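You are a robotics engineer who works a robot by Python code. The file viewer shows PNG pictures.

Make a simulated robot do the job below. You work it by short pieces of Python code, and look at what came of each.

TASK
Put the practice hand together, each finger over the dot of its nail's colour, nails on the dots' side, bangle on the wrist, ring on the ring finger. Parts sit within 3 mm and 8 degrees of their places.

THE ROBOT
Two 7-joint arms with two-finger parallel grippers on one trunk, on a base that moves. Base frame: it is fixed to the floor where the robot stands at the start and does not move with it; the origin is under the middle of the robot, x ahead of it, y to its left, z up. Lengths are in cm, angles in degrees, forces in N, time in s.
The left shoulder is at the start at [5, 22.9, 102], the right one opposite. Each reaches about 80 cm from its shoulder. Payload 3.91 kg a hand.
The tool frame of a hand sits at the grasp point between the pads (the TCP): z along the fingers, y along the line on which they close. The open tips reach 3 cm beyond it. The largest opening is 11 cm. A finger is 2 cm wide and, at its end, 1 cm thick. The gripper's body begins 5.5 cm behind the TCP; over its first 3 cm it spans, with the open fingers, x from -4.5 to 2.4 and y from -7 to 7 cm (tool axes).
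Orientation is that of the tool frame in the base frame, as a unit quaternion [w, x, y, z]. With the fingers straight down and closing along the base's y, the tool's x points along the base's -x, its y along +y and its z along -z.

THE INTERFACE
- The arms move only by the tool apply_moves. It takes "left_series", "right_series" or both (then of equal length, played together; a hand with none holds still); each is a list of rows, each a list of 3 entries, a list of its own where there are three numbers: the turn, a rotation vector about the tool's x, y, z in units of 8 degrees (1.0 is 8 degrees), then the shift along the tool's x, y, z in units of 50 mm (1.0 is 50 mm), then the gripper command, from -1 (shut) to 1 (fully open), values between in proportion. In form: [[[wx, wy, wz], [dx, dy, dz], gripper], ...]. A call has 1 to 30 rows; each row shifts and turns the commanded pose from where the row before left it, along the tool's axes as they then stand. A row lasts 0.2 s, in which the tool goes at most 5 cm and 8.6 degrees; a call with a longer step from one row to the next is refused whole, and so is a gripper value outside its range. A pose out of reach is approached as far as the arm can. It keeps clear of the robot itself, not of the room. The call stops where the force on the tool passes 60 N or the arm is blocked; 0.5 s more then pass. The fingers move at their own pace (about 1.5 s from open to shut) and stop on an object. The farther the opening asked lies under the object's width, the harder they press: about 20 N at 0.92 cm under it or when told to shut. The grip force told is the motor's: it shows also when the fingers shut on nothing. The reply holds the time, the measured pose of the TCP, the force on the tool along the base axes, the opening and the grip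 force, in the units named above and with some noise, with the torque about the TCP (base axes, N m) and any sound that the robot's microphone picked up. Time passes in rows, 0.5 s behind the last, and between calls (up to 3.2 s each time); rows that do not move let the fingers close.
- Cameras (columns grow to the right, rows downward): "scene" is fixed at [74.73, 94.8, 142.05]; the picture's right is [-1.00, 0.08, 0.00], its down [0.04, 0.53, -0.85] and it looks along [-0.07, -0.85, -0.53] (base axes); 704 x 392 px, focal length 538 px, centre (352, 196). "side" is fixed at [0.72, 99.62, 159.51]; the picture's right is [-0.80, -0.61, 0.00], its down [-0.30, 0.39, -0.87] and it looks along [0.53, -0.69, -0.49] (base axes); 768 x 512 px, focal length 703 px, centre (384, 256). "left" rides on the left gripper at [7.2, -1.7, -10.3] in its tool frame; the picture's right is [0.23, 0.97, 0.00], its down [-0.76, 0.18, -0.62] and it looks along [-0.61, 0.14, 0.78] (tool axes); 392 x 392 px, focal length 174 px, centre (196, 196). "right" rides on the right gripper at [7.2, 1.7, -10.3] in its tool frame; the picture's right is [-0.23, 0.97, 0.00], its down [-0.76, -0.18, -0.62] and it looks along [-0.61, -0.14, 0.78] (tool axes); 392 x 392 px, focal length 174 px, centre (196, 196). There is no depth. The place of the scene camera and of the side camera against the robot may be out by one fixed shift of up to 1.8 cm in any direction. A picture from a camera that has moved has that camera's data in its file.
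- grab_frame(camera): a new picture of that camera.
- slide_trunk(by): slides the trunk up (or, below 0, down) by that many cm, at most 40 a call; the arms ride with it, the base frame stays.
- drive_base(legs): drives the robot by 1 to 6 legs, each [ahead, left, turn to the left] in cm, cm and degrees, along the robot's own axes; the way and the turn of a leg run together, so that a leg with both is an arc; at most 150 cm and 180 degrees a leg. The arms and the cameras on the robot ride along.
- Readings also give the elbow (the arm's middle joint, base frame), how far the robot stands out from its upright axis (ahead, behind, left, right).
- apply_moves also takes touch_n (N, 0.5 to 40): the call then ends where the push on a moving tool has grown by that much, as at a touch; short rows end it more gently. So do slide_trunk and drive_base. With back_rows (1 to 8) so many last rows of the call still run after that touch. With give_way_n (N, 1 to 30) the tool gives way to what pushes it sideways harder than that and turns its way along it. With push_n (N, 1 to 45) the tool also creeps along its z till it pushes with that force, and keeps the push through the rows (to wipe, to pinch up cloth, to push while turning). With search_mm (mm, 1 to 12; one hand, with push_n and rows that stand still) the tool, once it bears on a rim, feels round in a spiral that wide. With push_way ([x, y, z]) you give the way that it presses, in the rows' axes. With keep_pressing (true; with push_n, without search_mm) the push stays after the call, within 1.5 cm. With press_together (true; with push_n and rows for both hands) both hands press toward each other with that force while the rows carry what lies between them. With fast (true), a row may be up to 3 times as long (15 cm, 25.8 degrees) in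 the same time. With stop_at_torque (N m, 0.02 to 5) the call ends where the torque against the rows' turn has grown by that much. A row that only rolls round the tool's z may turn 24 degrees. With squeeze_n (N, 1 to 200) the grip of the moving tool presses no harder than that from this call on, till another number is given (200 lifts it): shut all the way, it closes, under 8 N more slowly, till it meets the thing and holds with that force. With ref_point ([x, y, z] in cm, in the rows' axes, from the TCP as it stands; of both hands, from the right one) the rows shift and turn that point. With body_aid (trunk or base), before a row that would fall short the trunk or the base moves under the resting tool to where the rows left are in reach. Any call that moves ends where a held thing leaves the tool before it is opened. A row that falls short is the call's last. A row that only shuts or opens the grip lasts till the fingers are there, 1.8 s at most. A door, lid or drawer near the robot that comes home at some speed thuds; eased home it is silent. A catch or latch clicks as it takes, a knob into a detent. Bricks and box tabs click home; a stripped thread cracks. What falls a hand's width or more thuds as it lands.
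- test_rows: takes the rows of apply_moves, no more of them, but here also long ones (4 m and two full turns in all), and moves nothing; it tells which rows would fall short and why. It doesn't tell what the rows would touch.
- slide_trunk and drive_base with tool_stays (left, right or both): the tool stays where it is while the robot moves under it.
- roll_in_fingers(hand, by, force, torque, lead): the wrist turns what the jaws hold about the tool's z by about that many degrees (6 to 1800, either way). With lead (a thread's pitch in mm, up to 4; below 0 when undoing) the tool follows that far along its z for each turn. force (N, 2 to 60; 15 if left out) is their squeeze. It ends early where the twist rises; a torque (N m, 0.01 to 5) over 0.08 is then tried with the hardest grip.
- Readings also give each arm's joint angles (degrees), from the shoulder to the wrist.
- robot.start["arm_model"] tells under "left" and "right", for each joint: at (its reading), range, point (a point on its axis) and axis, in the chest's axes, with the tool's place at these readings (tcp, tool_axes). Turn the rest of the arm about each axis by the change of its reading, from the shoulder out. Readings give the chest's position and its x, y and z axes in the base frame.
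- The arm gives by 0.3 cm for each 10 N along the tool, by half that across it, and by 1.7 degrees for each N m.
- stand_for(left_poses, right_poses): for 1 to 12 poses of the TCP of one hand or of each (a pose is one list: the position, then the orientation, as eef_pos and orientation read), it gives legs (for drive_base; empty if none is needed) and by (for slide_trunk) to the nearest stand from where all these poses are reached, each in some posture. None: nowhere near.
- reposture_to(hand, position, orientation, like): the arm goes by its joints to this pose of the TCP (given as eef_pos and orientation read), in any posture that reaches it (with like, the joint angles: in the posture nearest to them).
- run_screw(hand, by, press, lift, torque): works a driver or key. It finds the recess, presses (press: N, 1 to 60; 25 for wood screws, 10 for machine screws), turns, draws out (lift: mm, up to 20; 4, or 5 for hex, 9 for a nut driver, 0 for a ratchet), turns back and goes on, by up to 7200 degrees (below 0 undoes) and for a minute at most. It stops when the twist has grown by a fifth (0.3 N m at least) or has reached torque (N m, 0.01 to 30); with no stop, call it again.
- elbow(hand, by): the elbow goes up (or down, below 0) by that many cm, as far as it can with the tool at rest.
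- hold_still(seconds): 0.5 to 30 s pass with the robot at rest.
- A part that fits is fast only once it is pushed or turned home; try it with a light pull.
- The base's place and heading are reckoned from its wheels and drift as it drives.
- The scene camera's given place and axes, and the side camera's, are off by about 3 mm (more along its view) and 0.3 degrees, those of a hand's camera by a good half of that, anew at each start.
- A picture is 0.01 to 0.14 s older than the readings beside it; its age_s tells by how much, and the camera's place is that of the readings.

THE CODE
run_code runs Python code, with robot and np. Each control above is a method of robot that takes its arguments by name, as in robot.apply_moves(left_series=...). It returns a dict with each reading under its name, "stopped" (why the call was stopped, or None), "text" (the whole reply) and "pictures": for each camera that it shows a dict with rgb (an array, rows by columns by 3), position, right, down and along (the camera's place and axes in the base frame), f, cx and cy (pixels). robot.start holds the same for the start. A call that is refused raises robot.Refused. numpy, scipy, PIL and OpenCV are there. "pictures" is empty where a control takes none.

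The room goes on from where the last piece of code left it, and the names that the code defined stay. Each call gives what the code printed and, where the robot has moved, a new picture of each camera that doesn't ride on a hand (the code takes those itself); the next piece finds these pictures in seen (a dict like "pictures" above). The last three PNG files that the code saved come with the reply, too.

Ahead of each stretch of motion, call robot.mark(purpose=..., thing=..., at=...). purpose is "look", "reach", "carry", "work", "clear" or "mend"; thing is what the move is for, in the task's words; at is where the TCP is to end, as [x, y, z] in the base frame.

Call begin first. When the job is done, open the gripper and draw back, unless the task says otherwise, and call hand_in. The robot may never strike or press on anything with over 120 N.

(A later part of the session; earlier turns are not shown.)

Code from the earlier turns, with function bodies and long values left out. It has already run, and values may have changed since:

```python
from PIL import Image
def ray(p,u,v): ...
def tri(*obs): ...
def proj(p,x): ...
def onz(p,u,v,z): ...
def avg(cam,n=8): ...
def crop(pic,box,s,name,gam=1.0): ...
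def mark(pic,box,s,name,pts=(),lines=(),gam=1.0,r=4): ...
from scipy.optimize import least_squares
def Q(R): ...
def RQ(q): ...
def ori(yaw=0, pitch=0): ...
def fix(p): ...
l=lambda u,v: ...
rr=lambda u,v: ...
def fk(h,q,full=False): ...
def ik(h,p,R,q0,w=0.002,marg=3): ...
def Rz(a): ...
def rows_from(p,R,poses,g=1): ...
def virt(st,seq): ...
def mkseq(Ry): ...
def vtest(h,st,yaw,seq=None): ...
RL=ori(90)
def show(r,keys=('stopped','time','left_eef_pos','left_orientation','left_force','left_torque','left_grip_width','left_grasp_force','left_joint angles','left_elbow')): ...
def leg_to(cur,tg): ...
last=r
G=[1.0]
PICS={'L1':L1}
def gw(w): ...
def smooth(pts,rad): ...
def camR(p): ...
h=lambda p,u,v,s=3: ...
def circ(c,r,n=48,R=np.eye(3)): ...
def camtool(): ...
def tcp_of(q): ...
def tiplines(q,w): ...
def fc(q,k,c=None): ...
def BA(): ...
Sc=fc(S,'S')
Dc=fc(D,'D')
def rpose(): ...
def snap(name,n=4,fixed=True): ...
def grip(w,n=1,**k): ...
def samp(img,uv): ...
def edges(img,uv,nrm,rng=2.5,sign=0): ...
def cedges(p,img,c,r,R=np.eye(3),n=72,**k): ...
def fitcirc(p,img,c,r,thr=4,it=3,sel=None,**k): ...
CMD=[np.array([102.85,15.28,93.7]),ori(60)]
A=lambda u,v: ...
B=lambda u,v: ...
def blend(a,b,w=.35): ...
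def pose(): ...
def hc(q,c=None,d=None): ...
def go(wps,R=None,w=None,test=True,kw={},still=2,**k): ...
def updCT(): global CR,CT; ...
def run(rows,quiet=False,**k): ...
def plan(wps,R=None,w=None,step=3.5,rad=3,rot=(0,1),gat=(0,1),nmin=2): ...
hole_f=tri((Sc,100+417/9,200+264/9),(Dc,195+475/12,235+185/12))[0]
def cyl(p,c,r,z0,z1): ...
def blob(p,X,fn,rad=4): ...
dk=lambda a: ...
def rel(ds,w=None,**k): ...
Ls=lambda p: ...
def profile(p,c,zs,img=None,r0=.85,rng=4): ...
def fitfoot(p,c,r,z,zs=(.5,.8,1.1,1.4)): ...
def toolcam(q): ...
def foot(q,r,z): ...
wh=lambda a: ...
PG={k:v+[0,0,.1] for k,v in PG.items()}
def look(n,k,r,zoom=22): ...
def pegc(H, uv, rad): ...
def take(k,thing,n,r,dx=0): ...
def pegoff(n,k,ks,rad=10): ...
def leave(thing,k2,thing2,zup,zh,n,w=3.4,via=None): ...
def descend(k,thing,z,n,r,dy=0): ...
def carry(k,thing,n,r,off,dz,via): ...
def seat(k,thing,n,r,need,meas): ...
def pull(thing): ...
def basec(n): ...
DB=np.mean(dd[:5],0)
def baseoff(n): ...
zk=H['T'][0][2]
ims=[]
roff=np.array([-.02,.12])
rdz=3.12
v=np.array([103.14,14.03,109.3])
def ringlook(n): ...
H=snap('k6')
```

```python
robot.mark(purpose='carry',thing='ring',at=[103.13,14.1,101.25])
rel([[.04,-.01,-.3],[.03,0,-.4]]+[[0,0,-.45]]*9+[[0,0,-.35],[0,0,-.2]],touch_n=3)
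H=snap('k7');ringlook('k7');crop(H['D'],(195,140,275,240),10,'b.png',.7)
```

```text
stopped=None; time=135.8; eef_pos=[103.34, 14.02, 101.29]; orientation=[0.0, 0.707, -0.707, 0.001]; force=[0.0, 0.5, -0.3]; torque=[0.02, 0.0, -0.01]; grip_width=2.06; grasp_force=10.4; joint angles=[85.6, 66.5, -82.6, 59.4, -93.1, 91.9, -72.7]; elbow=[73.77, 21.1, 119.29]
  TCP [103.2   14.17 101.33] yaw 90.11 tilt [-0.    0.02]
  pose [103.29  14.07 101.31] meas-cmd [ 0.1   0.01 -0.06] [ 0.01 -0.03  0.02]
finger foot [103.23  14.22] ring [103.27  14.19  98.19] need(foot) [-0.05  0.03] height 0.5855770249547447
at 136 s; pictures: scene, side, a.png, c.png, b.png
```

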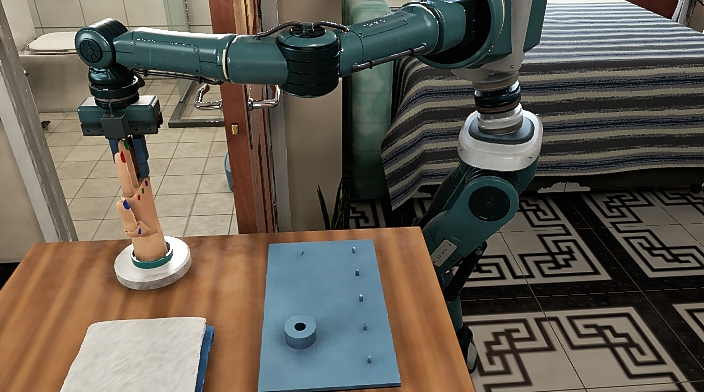

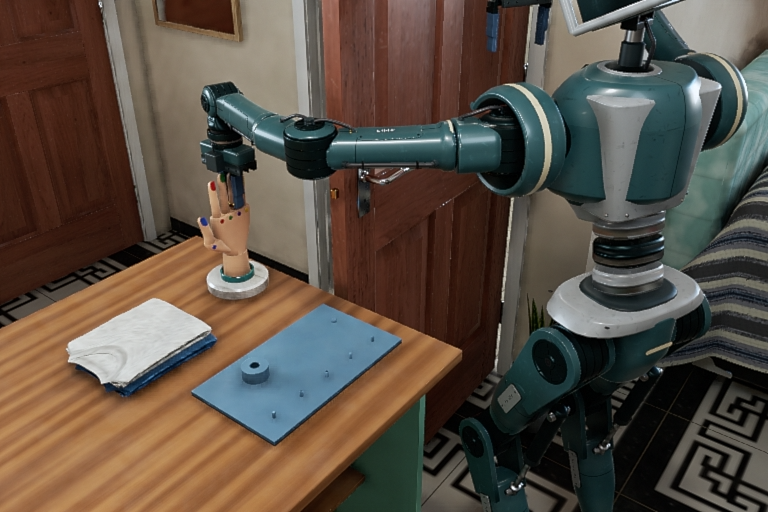

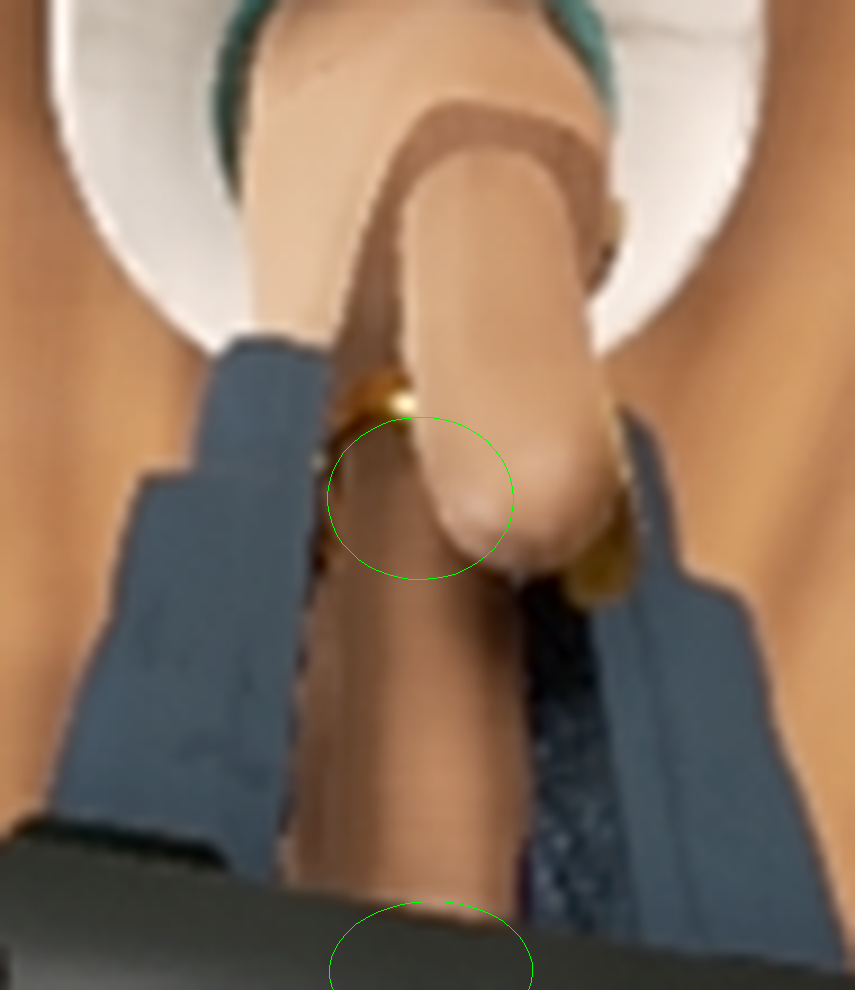

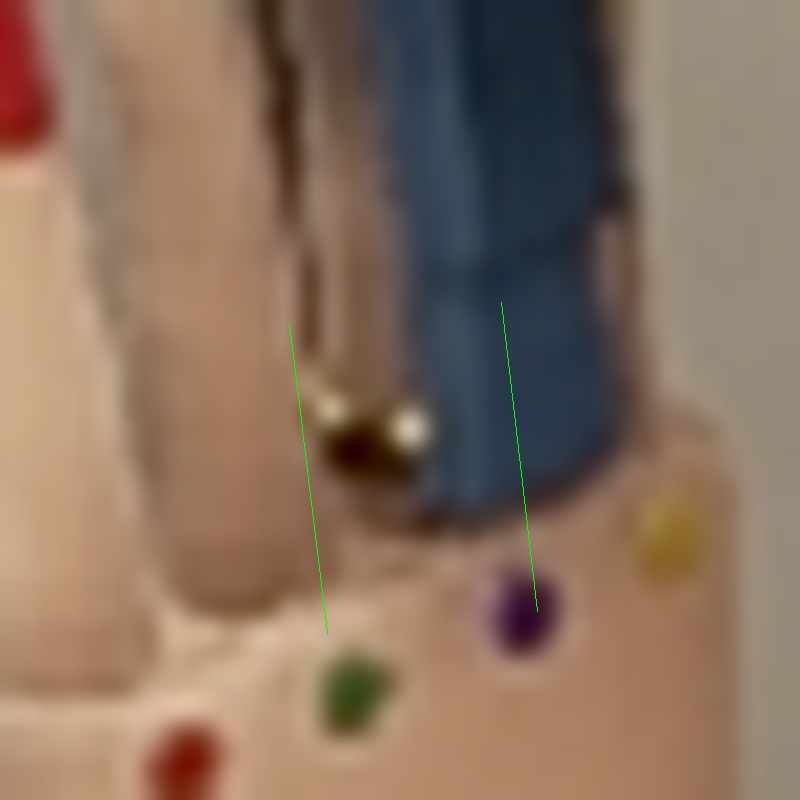

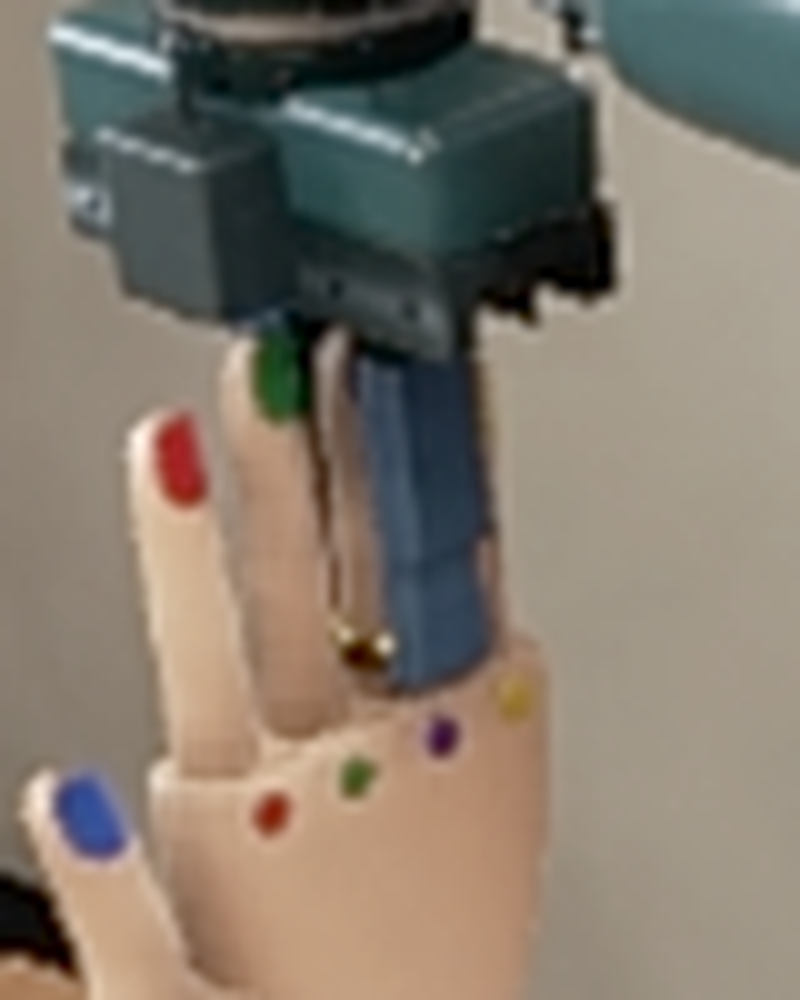

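```python
robot.mark(purpose='carry',thing='ring',at=[103.25,14.08,100.8])
rel([[-.02,0,-.2],[0,0,-.17],[0,0,-.13]],touch_n=2.5)
robot.mark(purpose='clear',thing='ring',at=[80,24,112])
grip(4.2)
H=snap('k8');crop(H['D'],(205,180,265,230),14,'c.png',.7);crop(H,(140,115,255,225),8,'a.png',.7)
```

```text
stopped=None; time=136.7; eef_pos=[103.27, 14.22, 100.98]; orientation=[0.0, 0.707, -0.707, 0.001]; force=[0.4, -0.1, 0.1]; torque=[-0.02, 0.0, 0.03]; grip_width=2.06; grasp_force=10.9; joint angles=[85.1, 66.6, -82.6, 59.3, -93.0, 91.5, -72.8]; elbow=[74.17, 20.77, 119.52]
  TCP [103.15  14.22 100.95] yaw 90.19 tilt [ 0.03 -0.05]
  pose [103.23  14.22 100.97] meas-cmd [0.01 0.15 0.13] [-0.02 -0.04  0.05]
stopped=None; time=137.5; eef_pos=[103.26, 14.24, 100.97]; orientation=[0.0, 0.707, -0.707, 0.001]; force=[-0.5, 0.5, -0.1]; torque=[0.0, -0.03, -0.01]; grip_width=4.16; grasp_force=0.0; joint angles=[85.1, 66.6, -82.6, 59.3, -93.0, 91.4, -72.9]; elbow=[74.17, 20.77, 119.52]
  TCP [103.14  14.23 100.94] yaw 90.20 tilt [ 0.03 -0.06]
  pose [103.22  14.24 100.96] meas-cmd [0.   0.11 0.07] [-0.02 -0.03  0.05]
at 138 s; pictures: scene, side, c.png, a.png
```

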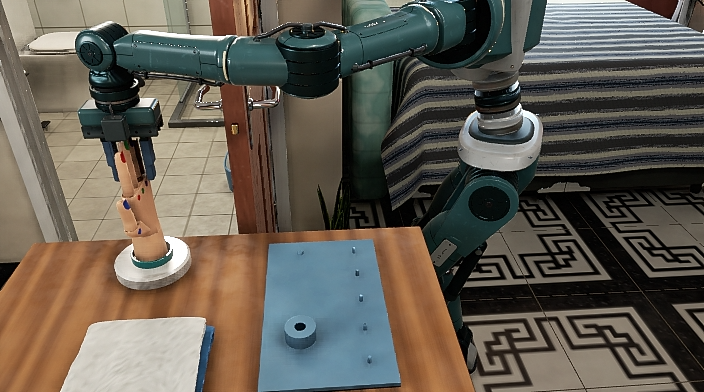

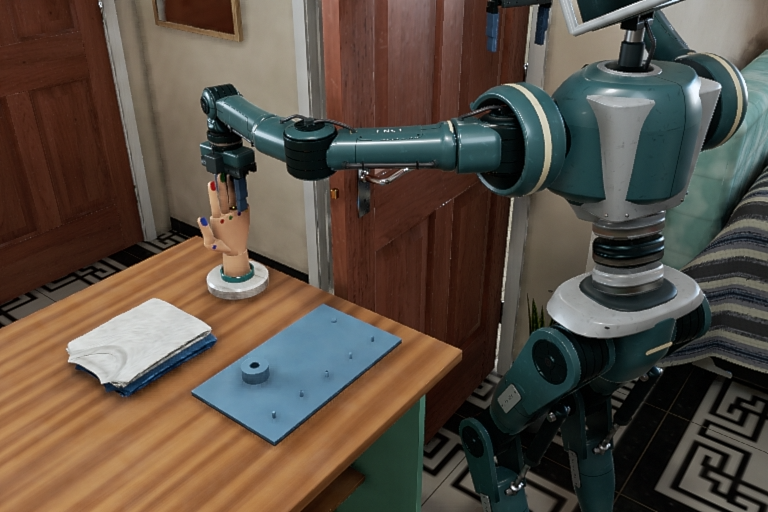

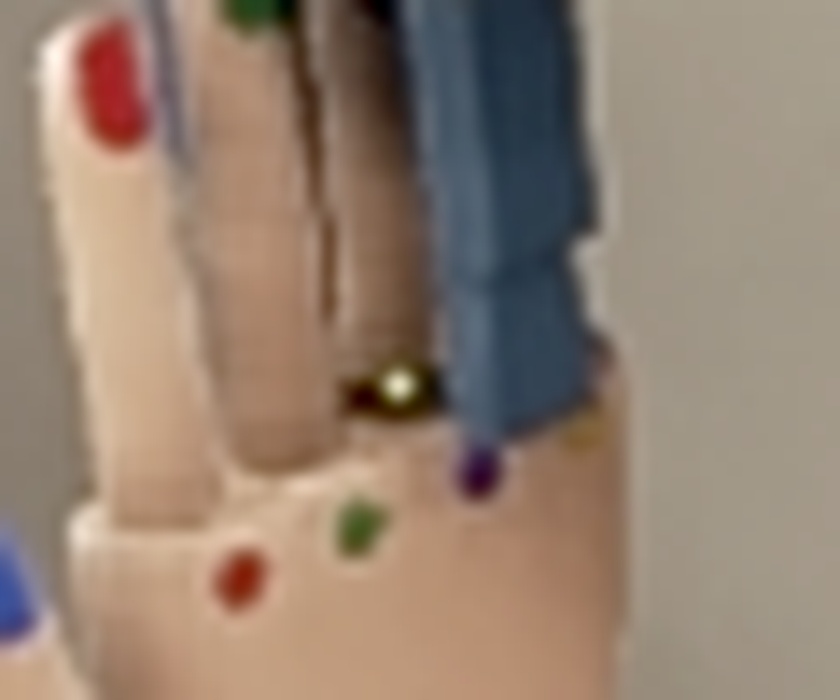

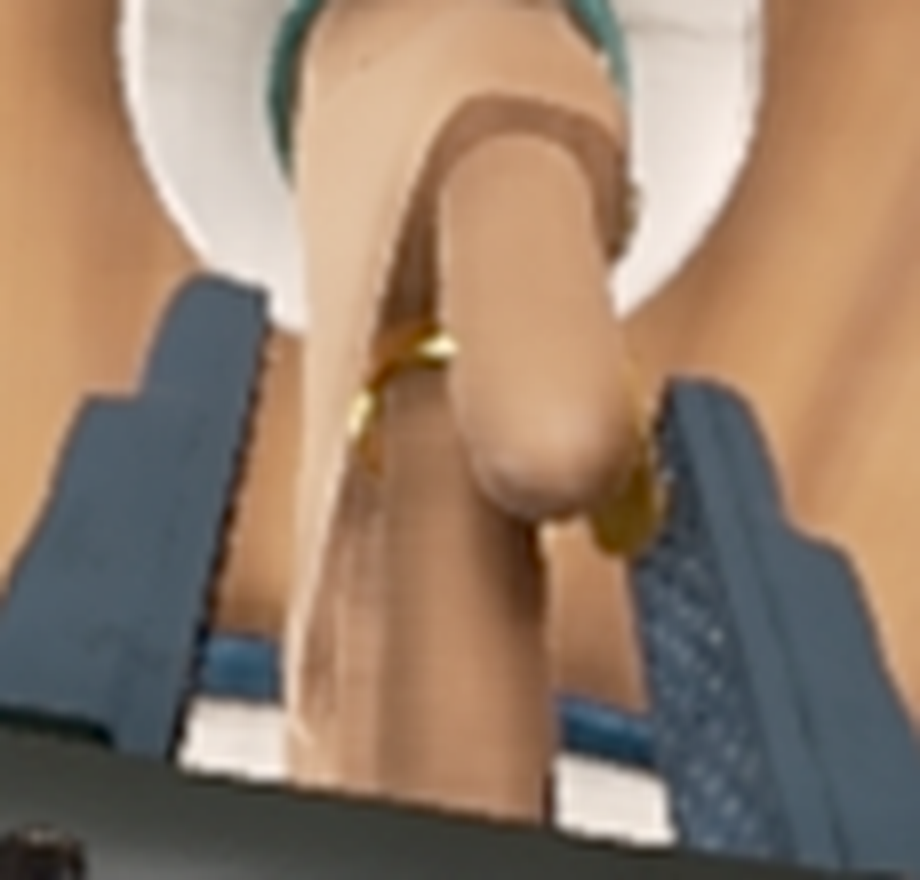

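```python
t=CMD[0].copy()
go([[t[0],t[1],113],[80,22,113]],RL,w=11,rad=3,step=4.0,still=0)
H=snap('end',8);Se=fc(H['S'],'S');De=fc(H['D'],'D')
crop(De,(185,160,285,305),8,'a.png',.8);crop(Se,(95,125,200,295),7,'b.png',.9)
for n in('y5','y7','k5','k8'):
    Hh=hc(PICS[n]);b=basec(n)[0];c0=np.array([b[0],b[1],83.0]);v0=proj(Hh,c0)[1]
    print(n,'foot',b,'bangle',fitcirc(Hh,Hh['rgbf'][...,0],c0,3.6,sign=1,rng=2,sel=lambda e:e[:,1]<v0+2))
```

```text
stopped=None; time=140.2; eef_pos=[79.97, 22.2, 113.05]; orientation=[0.0, 0.707, -0.707, 0.002]; force=[-0.5, -0.8, -0.7]; torque=[0.0, 0.03, 0.0]; grip_width=11.0; grasp_force=0.1; joint angles=[91.7, 109.9, -68.8, 109.8, -82.4, 111.4, -64.1]; elbow=[53.97, 32.84, 120.81]
  TCP [ 79.9   22.15 113.12] yaw 90.11 tilt [ 0.02 -0.22]
  pose [ 79.94  22.18 113.08] meas-cmd [-0.06  0.18  0.08] [-0.19 -0.09  0.05]
y5 foot [103.17  15.27  82.  ] bangle (array([103.03,  15.3 ,  83.  ]), np.float64(3.547), 0.048, 38)
y7 foot [103.18  15.24  82.  ] bangle (array([103.08,  15.1 ,  83.  ]), np.float64(3.468), 0.058, 38)
k5 foot [103.18  15.32  82.  ] bangle (array([103.04,  15.46,  83.  ]), np.float64(3.59), 0.019, 37)
k8 foot [103.16  15.4   82.  ] bangle (array([102.95,  15.62,  83.  ]), np.float64(3.621), 0.017, 36)
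at 140 s; pictures: scene, side, a.png, b.png
```

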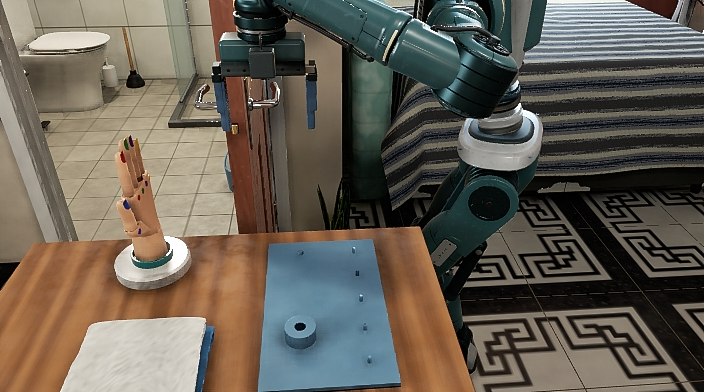

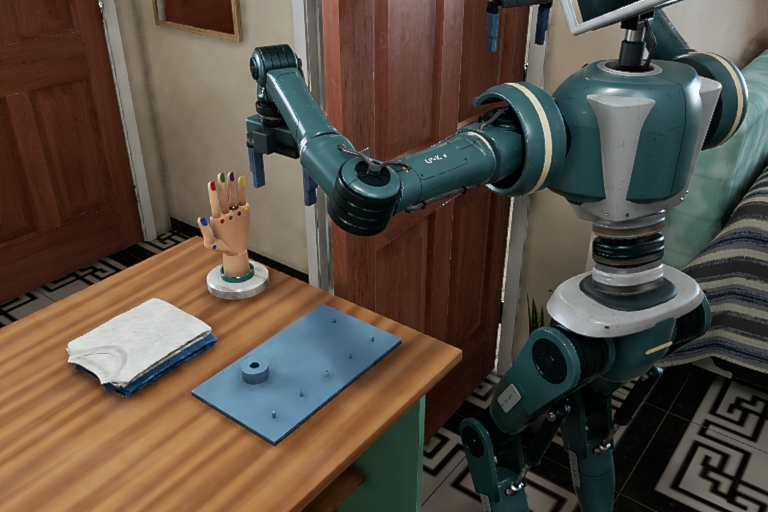

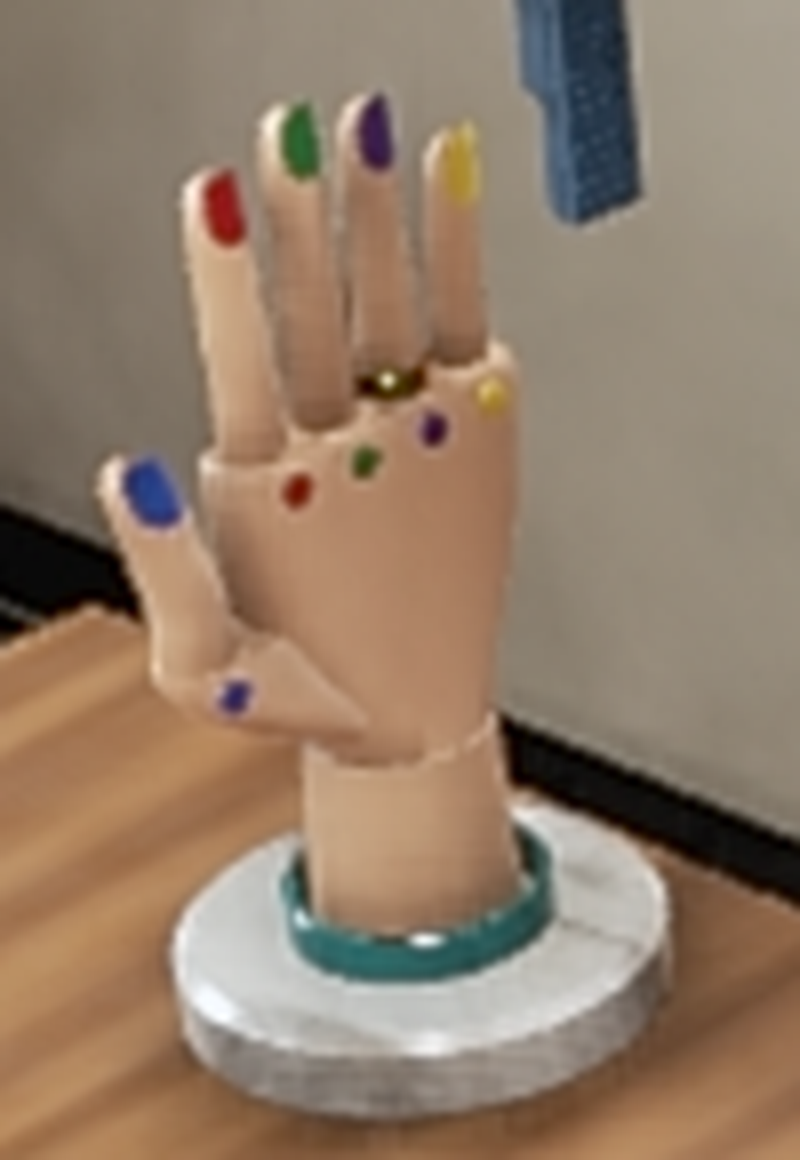

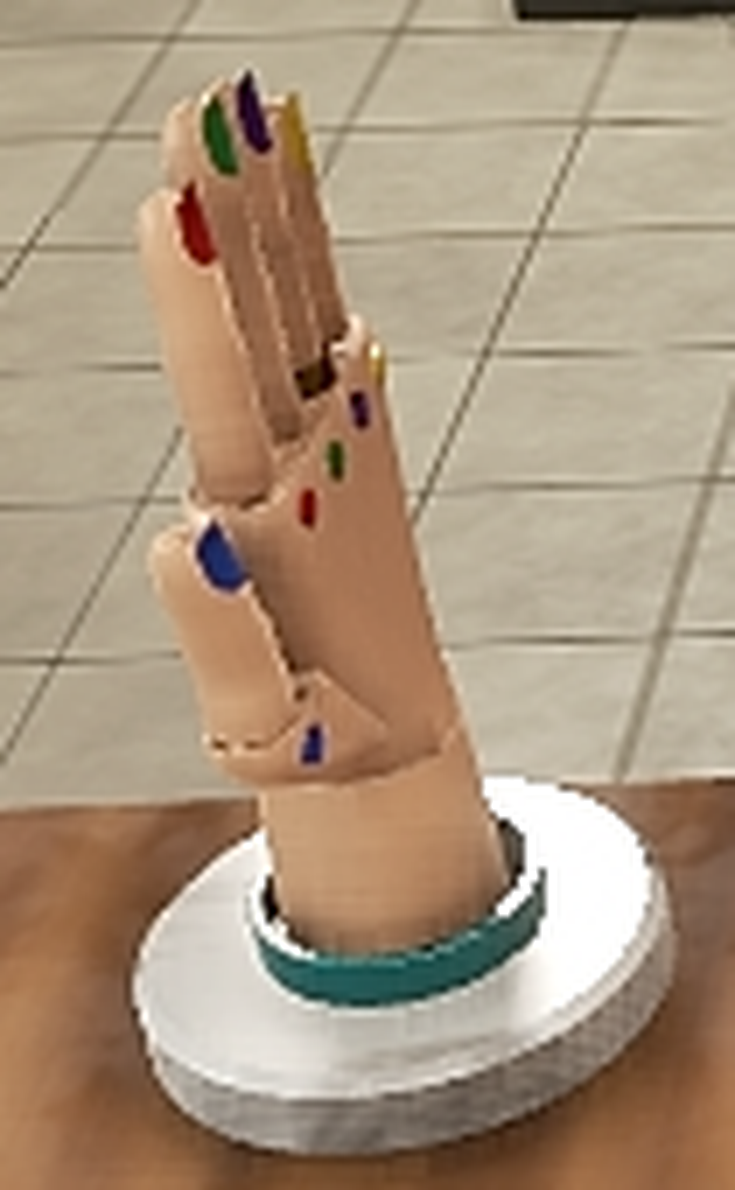

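```python
def silfit(p,img,c,r,zs,sign,sel,rng=2.5,freer=False):
    c=np.array(c[:2],float)
    for _ in range(3):
        e,g=cedges(p,img,np.r_[c,np.mean(zs)],r,n=120,sign=sign,rng=rng);m=(g>2)&sel(e)
        X=np.array([[onz(p,u,v,z)[:2] for z in np.linspace(*zs,9)] for u,v in e[m]])
        s=least_squares(lambda x:np.r_[np.linalg.norm(X-x[:2],axis=2).min(1)-x[2],(x[2]-r)*(0 if freer else 30)],np.r_[c,r],loss='soft_l1',f_scale=.03);c=s.x[:2]
    return s.x,np.median(abs(s.fun)),m.sum()
for n in('p5','p6','u5','u9','y5','y7','k5','k8'):
    Hh=hc(PICS[n]);I=Hh['rgbf'];v0=proj(Hh,[103.1,15.4,83])[1]
    b=silfit(Hh,I[...,2],[103.1,15.4],6.5,(80.6,82.05),-1,lambda e:(e[:,1]<v0+20),freer=True)
    g=silfit(Hh,I[...,0],b[0],3.6,(82.45,83.45),1,lambda e:e[:,1]<v0+2,rng=2,freer=True)
    print(n,b[0],g[0],round(g[1],3),'offset',g[0][:2]-b[0][:2])
ims=[]
for p,box in((Se,(125,240,181,280)),(De,(210,255,266,295))):
    hb=np.r_[hole_f[:2],82.45]
    mark(p,box,16,'a.png',lines=[circ(hb,3.6),circ(hb+[0,0,1.2],3.6)]+cyl(p,hb,2.7,82.45,85));ims.append(np.array(Image.open('a.png')))
Image.fromarray(np.vstack(ims)).save('a.png')
Hh=hc(PICS['y5']);b=basec('y5')[0];mark(Hh,(165,103,222,153),18,'b.png',lines=[circ([b[0],b[1],83.5],3.6),circ([b[0],b[1],83.5],3.1)])
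```

```text
p5 [103.17  15.35   6.48] [102.96  15.58   3.63] 0.017 offset [-0.22  0.24]
p6 [103.03  15.36   6.48] [102.81  15.65   3.65] 0.017 offset [-0.23  0.29]
u5 [103.    15.31   6.5 ] [102.81  15.52   3.61] 0.022 offset [-0.2  0.2]
u9 [103.03  15.31   6.49] [102.85  15.49   3.59] 0.027 offset [-0.18  0.18]
y5 [103.16  15.31   6.48] [103.02  15.35   3.52] 0.043 offset [-0.14  0.04]
y7 [103.18  15.26   6.47] [103.    15.35   3.55] 0.052 offset [-0.18  0.09]
k5 [103.18  15.34   6.51] [103.02  15.5    3.59] 0.019 offset [-0.15  0.17]
k8 [103.16  15.43   6.48] [102.93  15.7    3.62] 0.021 offset [-0.23  0.27]
at 140 s; pictures: a.png, b.png
```

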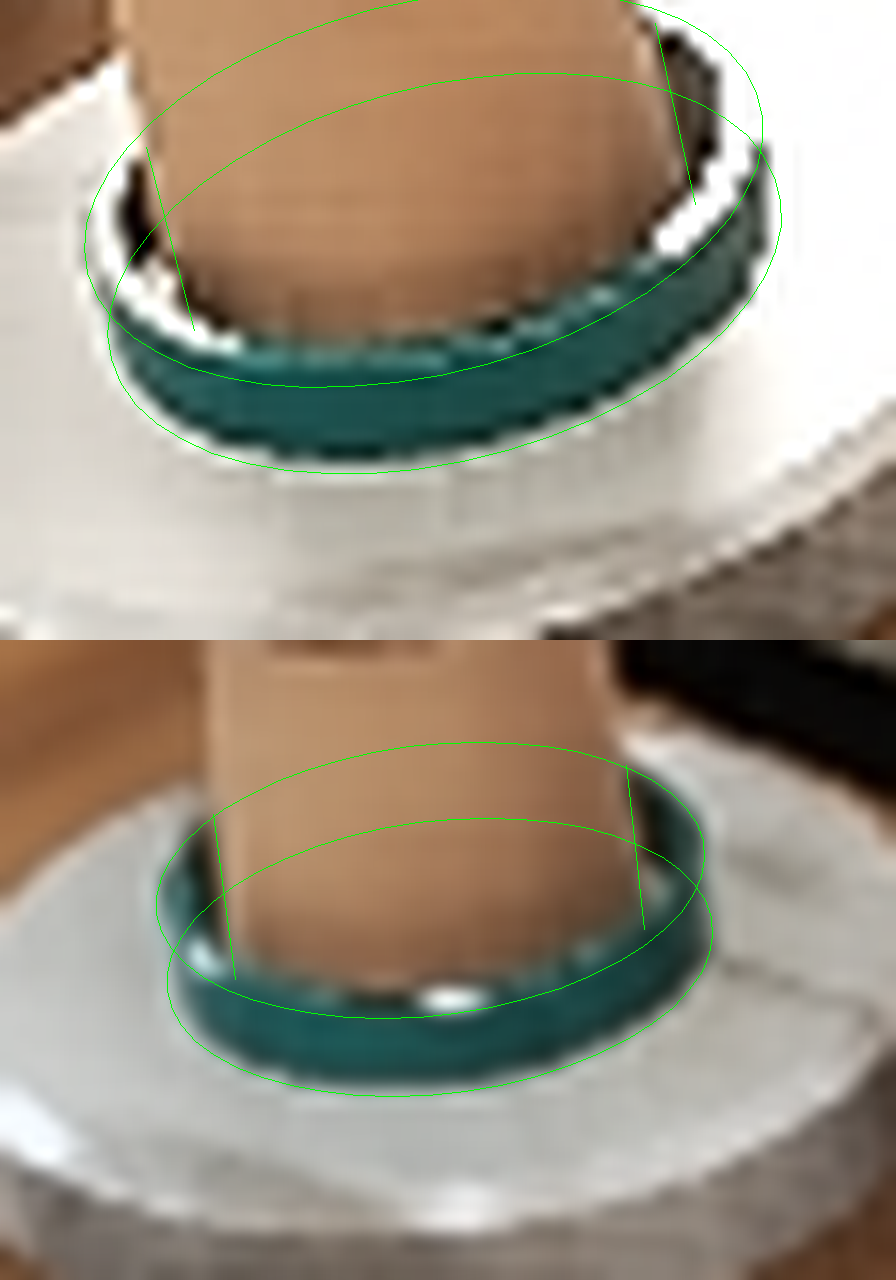

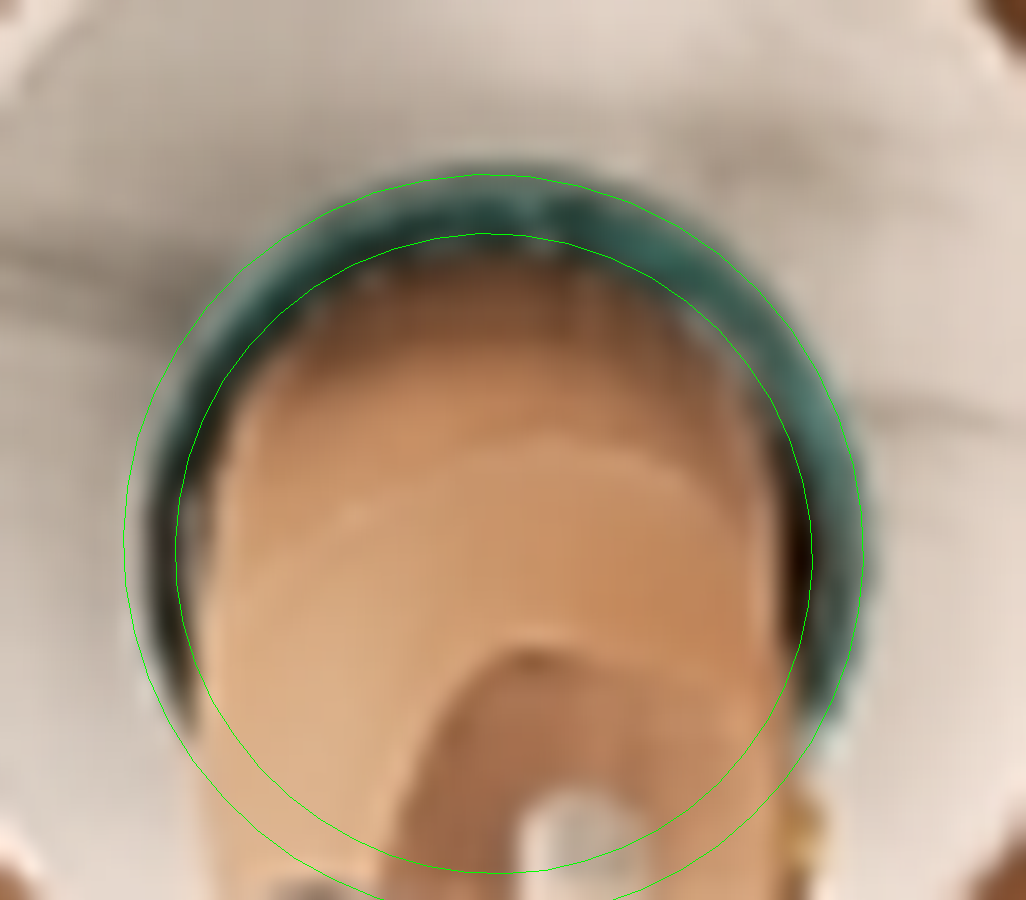

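```python
He=hc(PICS['end']);u,v=proj(He,[103.1,15.4,83]).astype(int);print(u,v)
crop(He,(max(u-65,0),0,u+65,v+70),9,'a.png',.8)
def lat(p,c,r,z,img,sign,rng=2.0):
    d=np.array(c[:2])-p['position'][:2];d/=np.linalg.norm(d);n=np.array([-d[1],d[0],0]);es=[]
    for s in(-1,1):
        X=np.array([c[0],c[1],z]);a=proj(p,X+s*r*n);b=proj(p,X+s*(r+.1)*n);sc=np.linalg.norm(b-a)*10;nr=(b-a)/np.linalg.norm(b-a)
        e,g=edges(img,a[None],nr[None],rng=rng,sign=sign);es.append(s*(r+(e[0]-a)@nr/sc))
    return np.mean(es),(es[1]-es[0])/2,n[:2]
for nm,p,pb in(('S',Se,Sc),('D',De,Dc)):
    w=np.array([lat(pb,hole_f,2.72,z,pb['rgbf'][...,2],1)[:2] for z in np.arange(82.8,84.3,.1)])
    g=np.array([lat(p,hole_f,3.58,z,p['rgbf'][...,0],1)[:2] for z in np.arange(82.75,83.35,.1)])
    print(nm,'dir',lat(p,hole_f,3.58,83,p['rgbf'][...,0],1)[2],'wrist',w.mean(0),w.std(0),'bangle',g.mean(0),g.std(0))
for n in('p5','p6','u5','u9','y5','y7','k5','k8'):
    Hh=hc(PICS[n]);I=Hh['rgbf'];v0=proj(Hh,[103.1,15.4,83])[1]
    b=silfit(Hh,I[...,2],[103.1,15.4],6.49,(80.6,82.05),-1,lambda e:(e[:,1]<v0+20))
    g=silfit(Hh,I[...,0],b[0],3.57,(82.45,83.45),1,lambda e:e[:,1]<v0+2,rng=2);o=g[0][:2]-b[0][:2]
    print(n,o,np.linalg.norm(o).round(2))
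```

```text
71 24
S dir [0.94 0.35] wrist [0.07 2.7 ] [0.01 0.03] bangle [-0.01  3.55] [0.04 0.01]
D dir [0.63 0.78] wrist [-0.01  2.72] [0.02 0.02] bangle [-0.03  3.5 ] [0.02 0.01]
p5 [-0.19  0.15] 0.25
p6 [-0.18  0.19] 0.26
u5 [-0.18  0.16] 0.24
u9 [-0.18  0.16] 0.24
y5 [-0.17  0.11] 0.2
y7 [-0.2   0.18] 0.27
k5 [-0.15  0.17] 0.23
k8 [-0.21  0.2 ] 0.29
at 140 s; pictures: a.png
```

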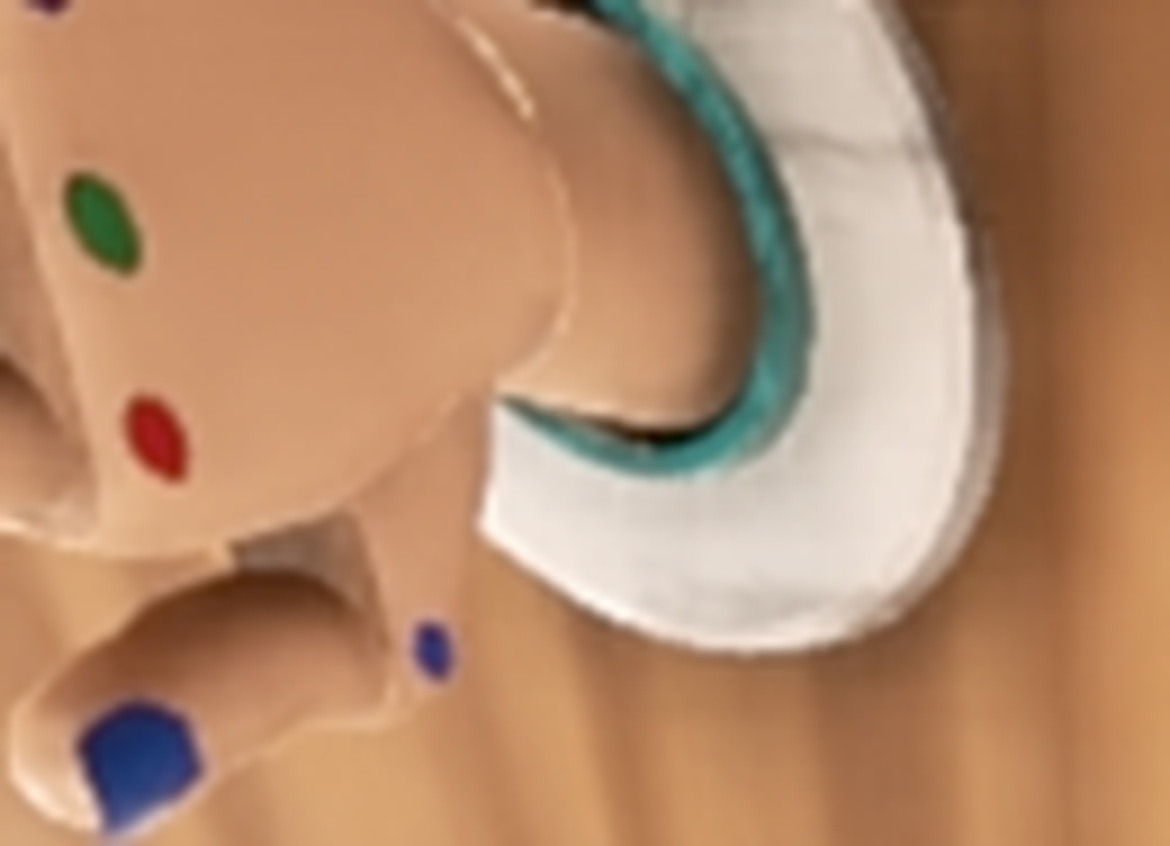

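```python
I=He['rgbf']
b=silfit(He,I[...,2],[103.1,15.4],6.49,(82.0,82.05),-1,lambda e:(e[:,1]>3)&(e[:,0]>62),rng=3)
for r_ in(3.52,3.57):
    g=silfit(He,I[...,0],b[0],r_,(82.45,83.45),1,lambda e:(e[:,1]>3)&(e[:,0]>64)&((e[:,1]>44)|(e[:,0]>76)),rng=2.5);print(b,g,g[0][:2]-b[0][:2])
df=np.abs(Se['rgbf']-Sc['rgbf']).mean(2);dd_=np.abs(De['rgbf']-Dc['rgbf']).mean(2)
Image.fromarray(np.clip(np.vstack([df[:,:704],dd_[:,:704]])*3,0,255).astype(np.uint8)).save('a.png')
```

```text
(array([103.08,  15.46,   6.49]), np.float64(0.02284977993569326), np.int64(53)) (array([102.94,  15.49,   3.52]), np.float64(0.024374006341616017), np.int64(61)) [-0.14  0.04]
(array([103.08,  15.46,   6.49]), np.float64(0.02284977993569326), np.int64(53)) (array([103.  ,  15.47,   3.57]), np.float64(0.016886603032590486), np.int64(61)) [-0.08  0.01]
at 140 s; pictures: a.png
```

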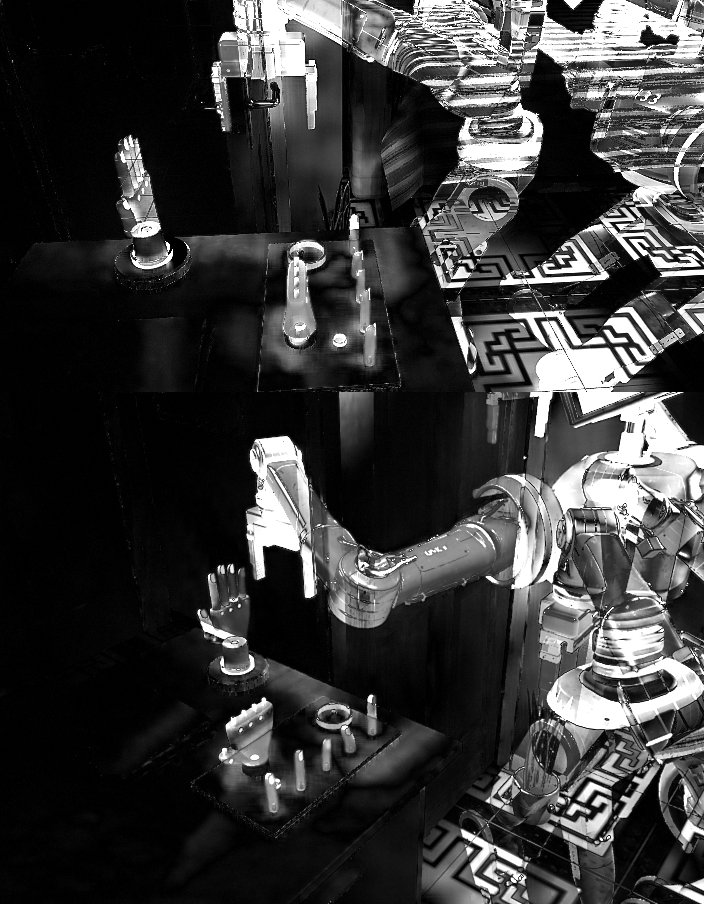

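Request:
hand_in()

```text
Handed in.
```

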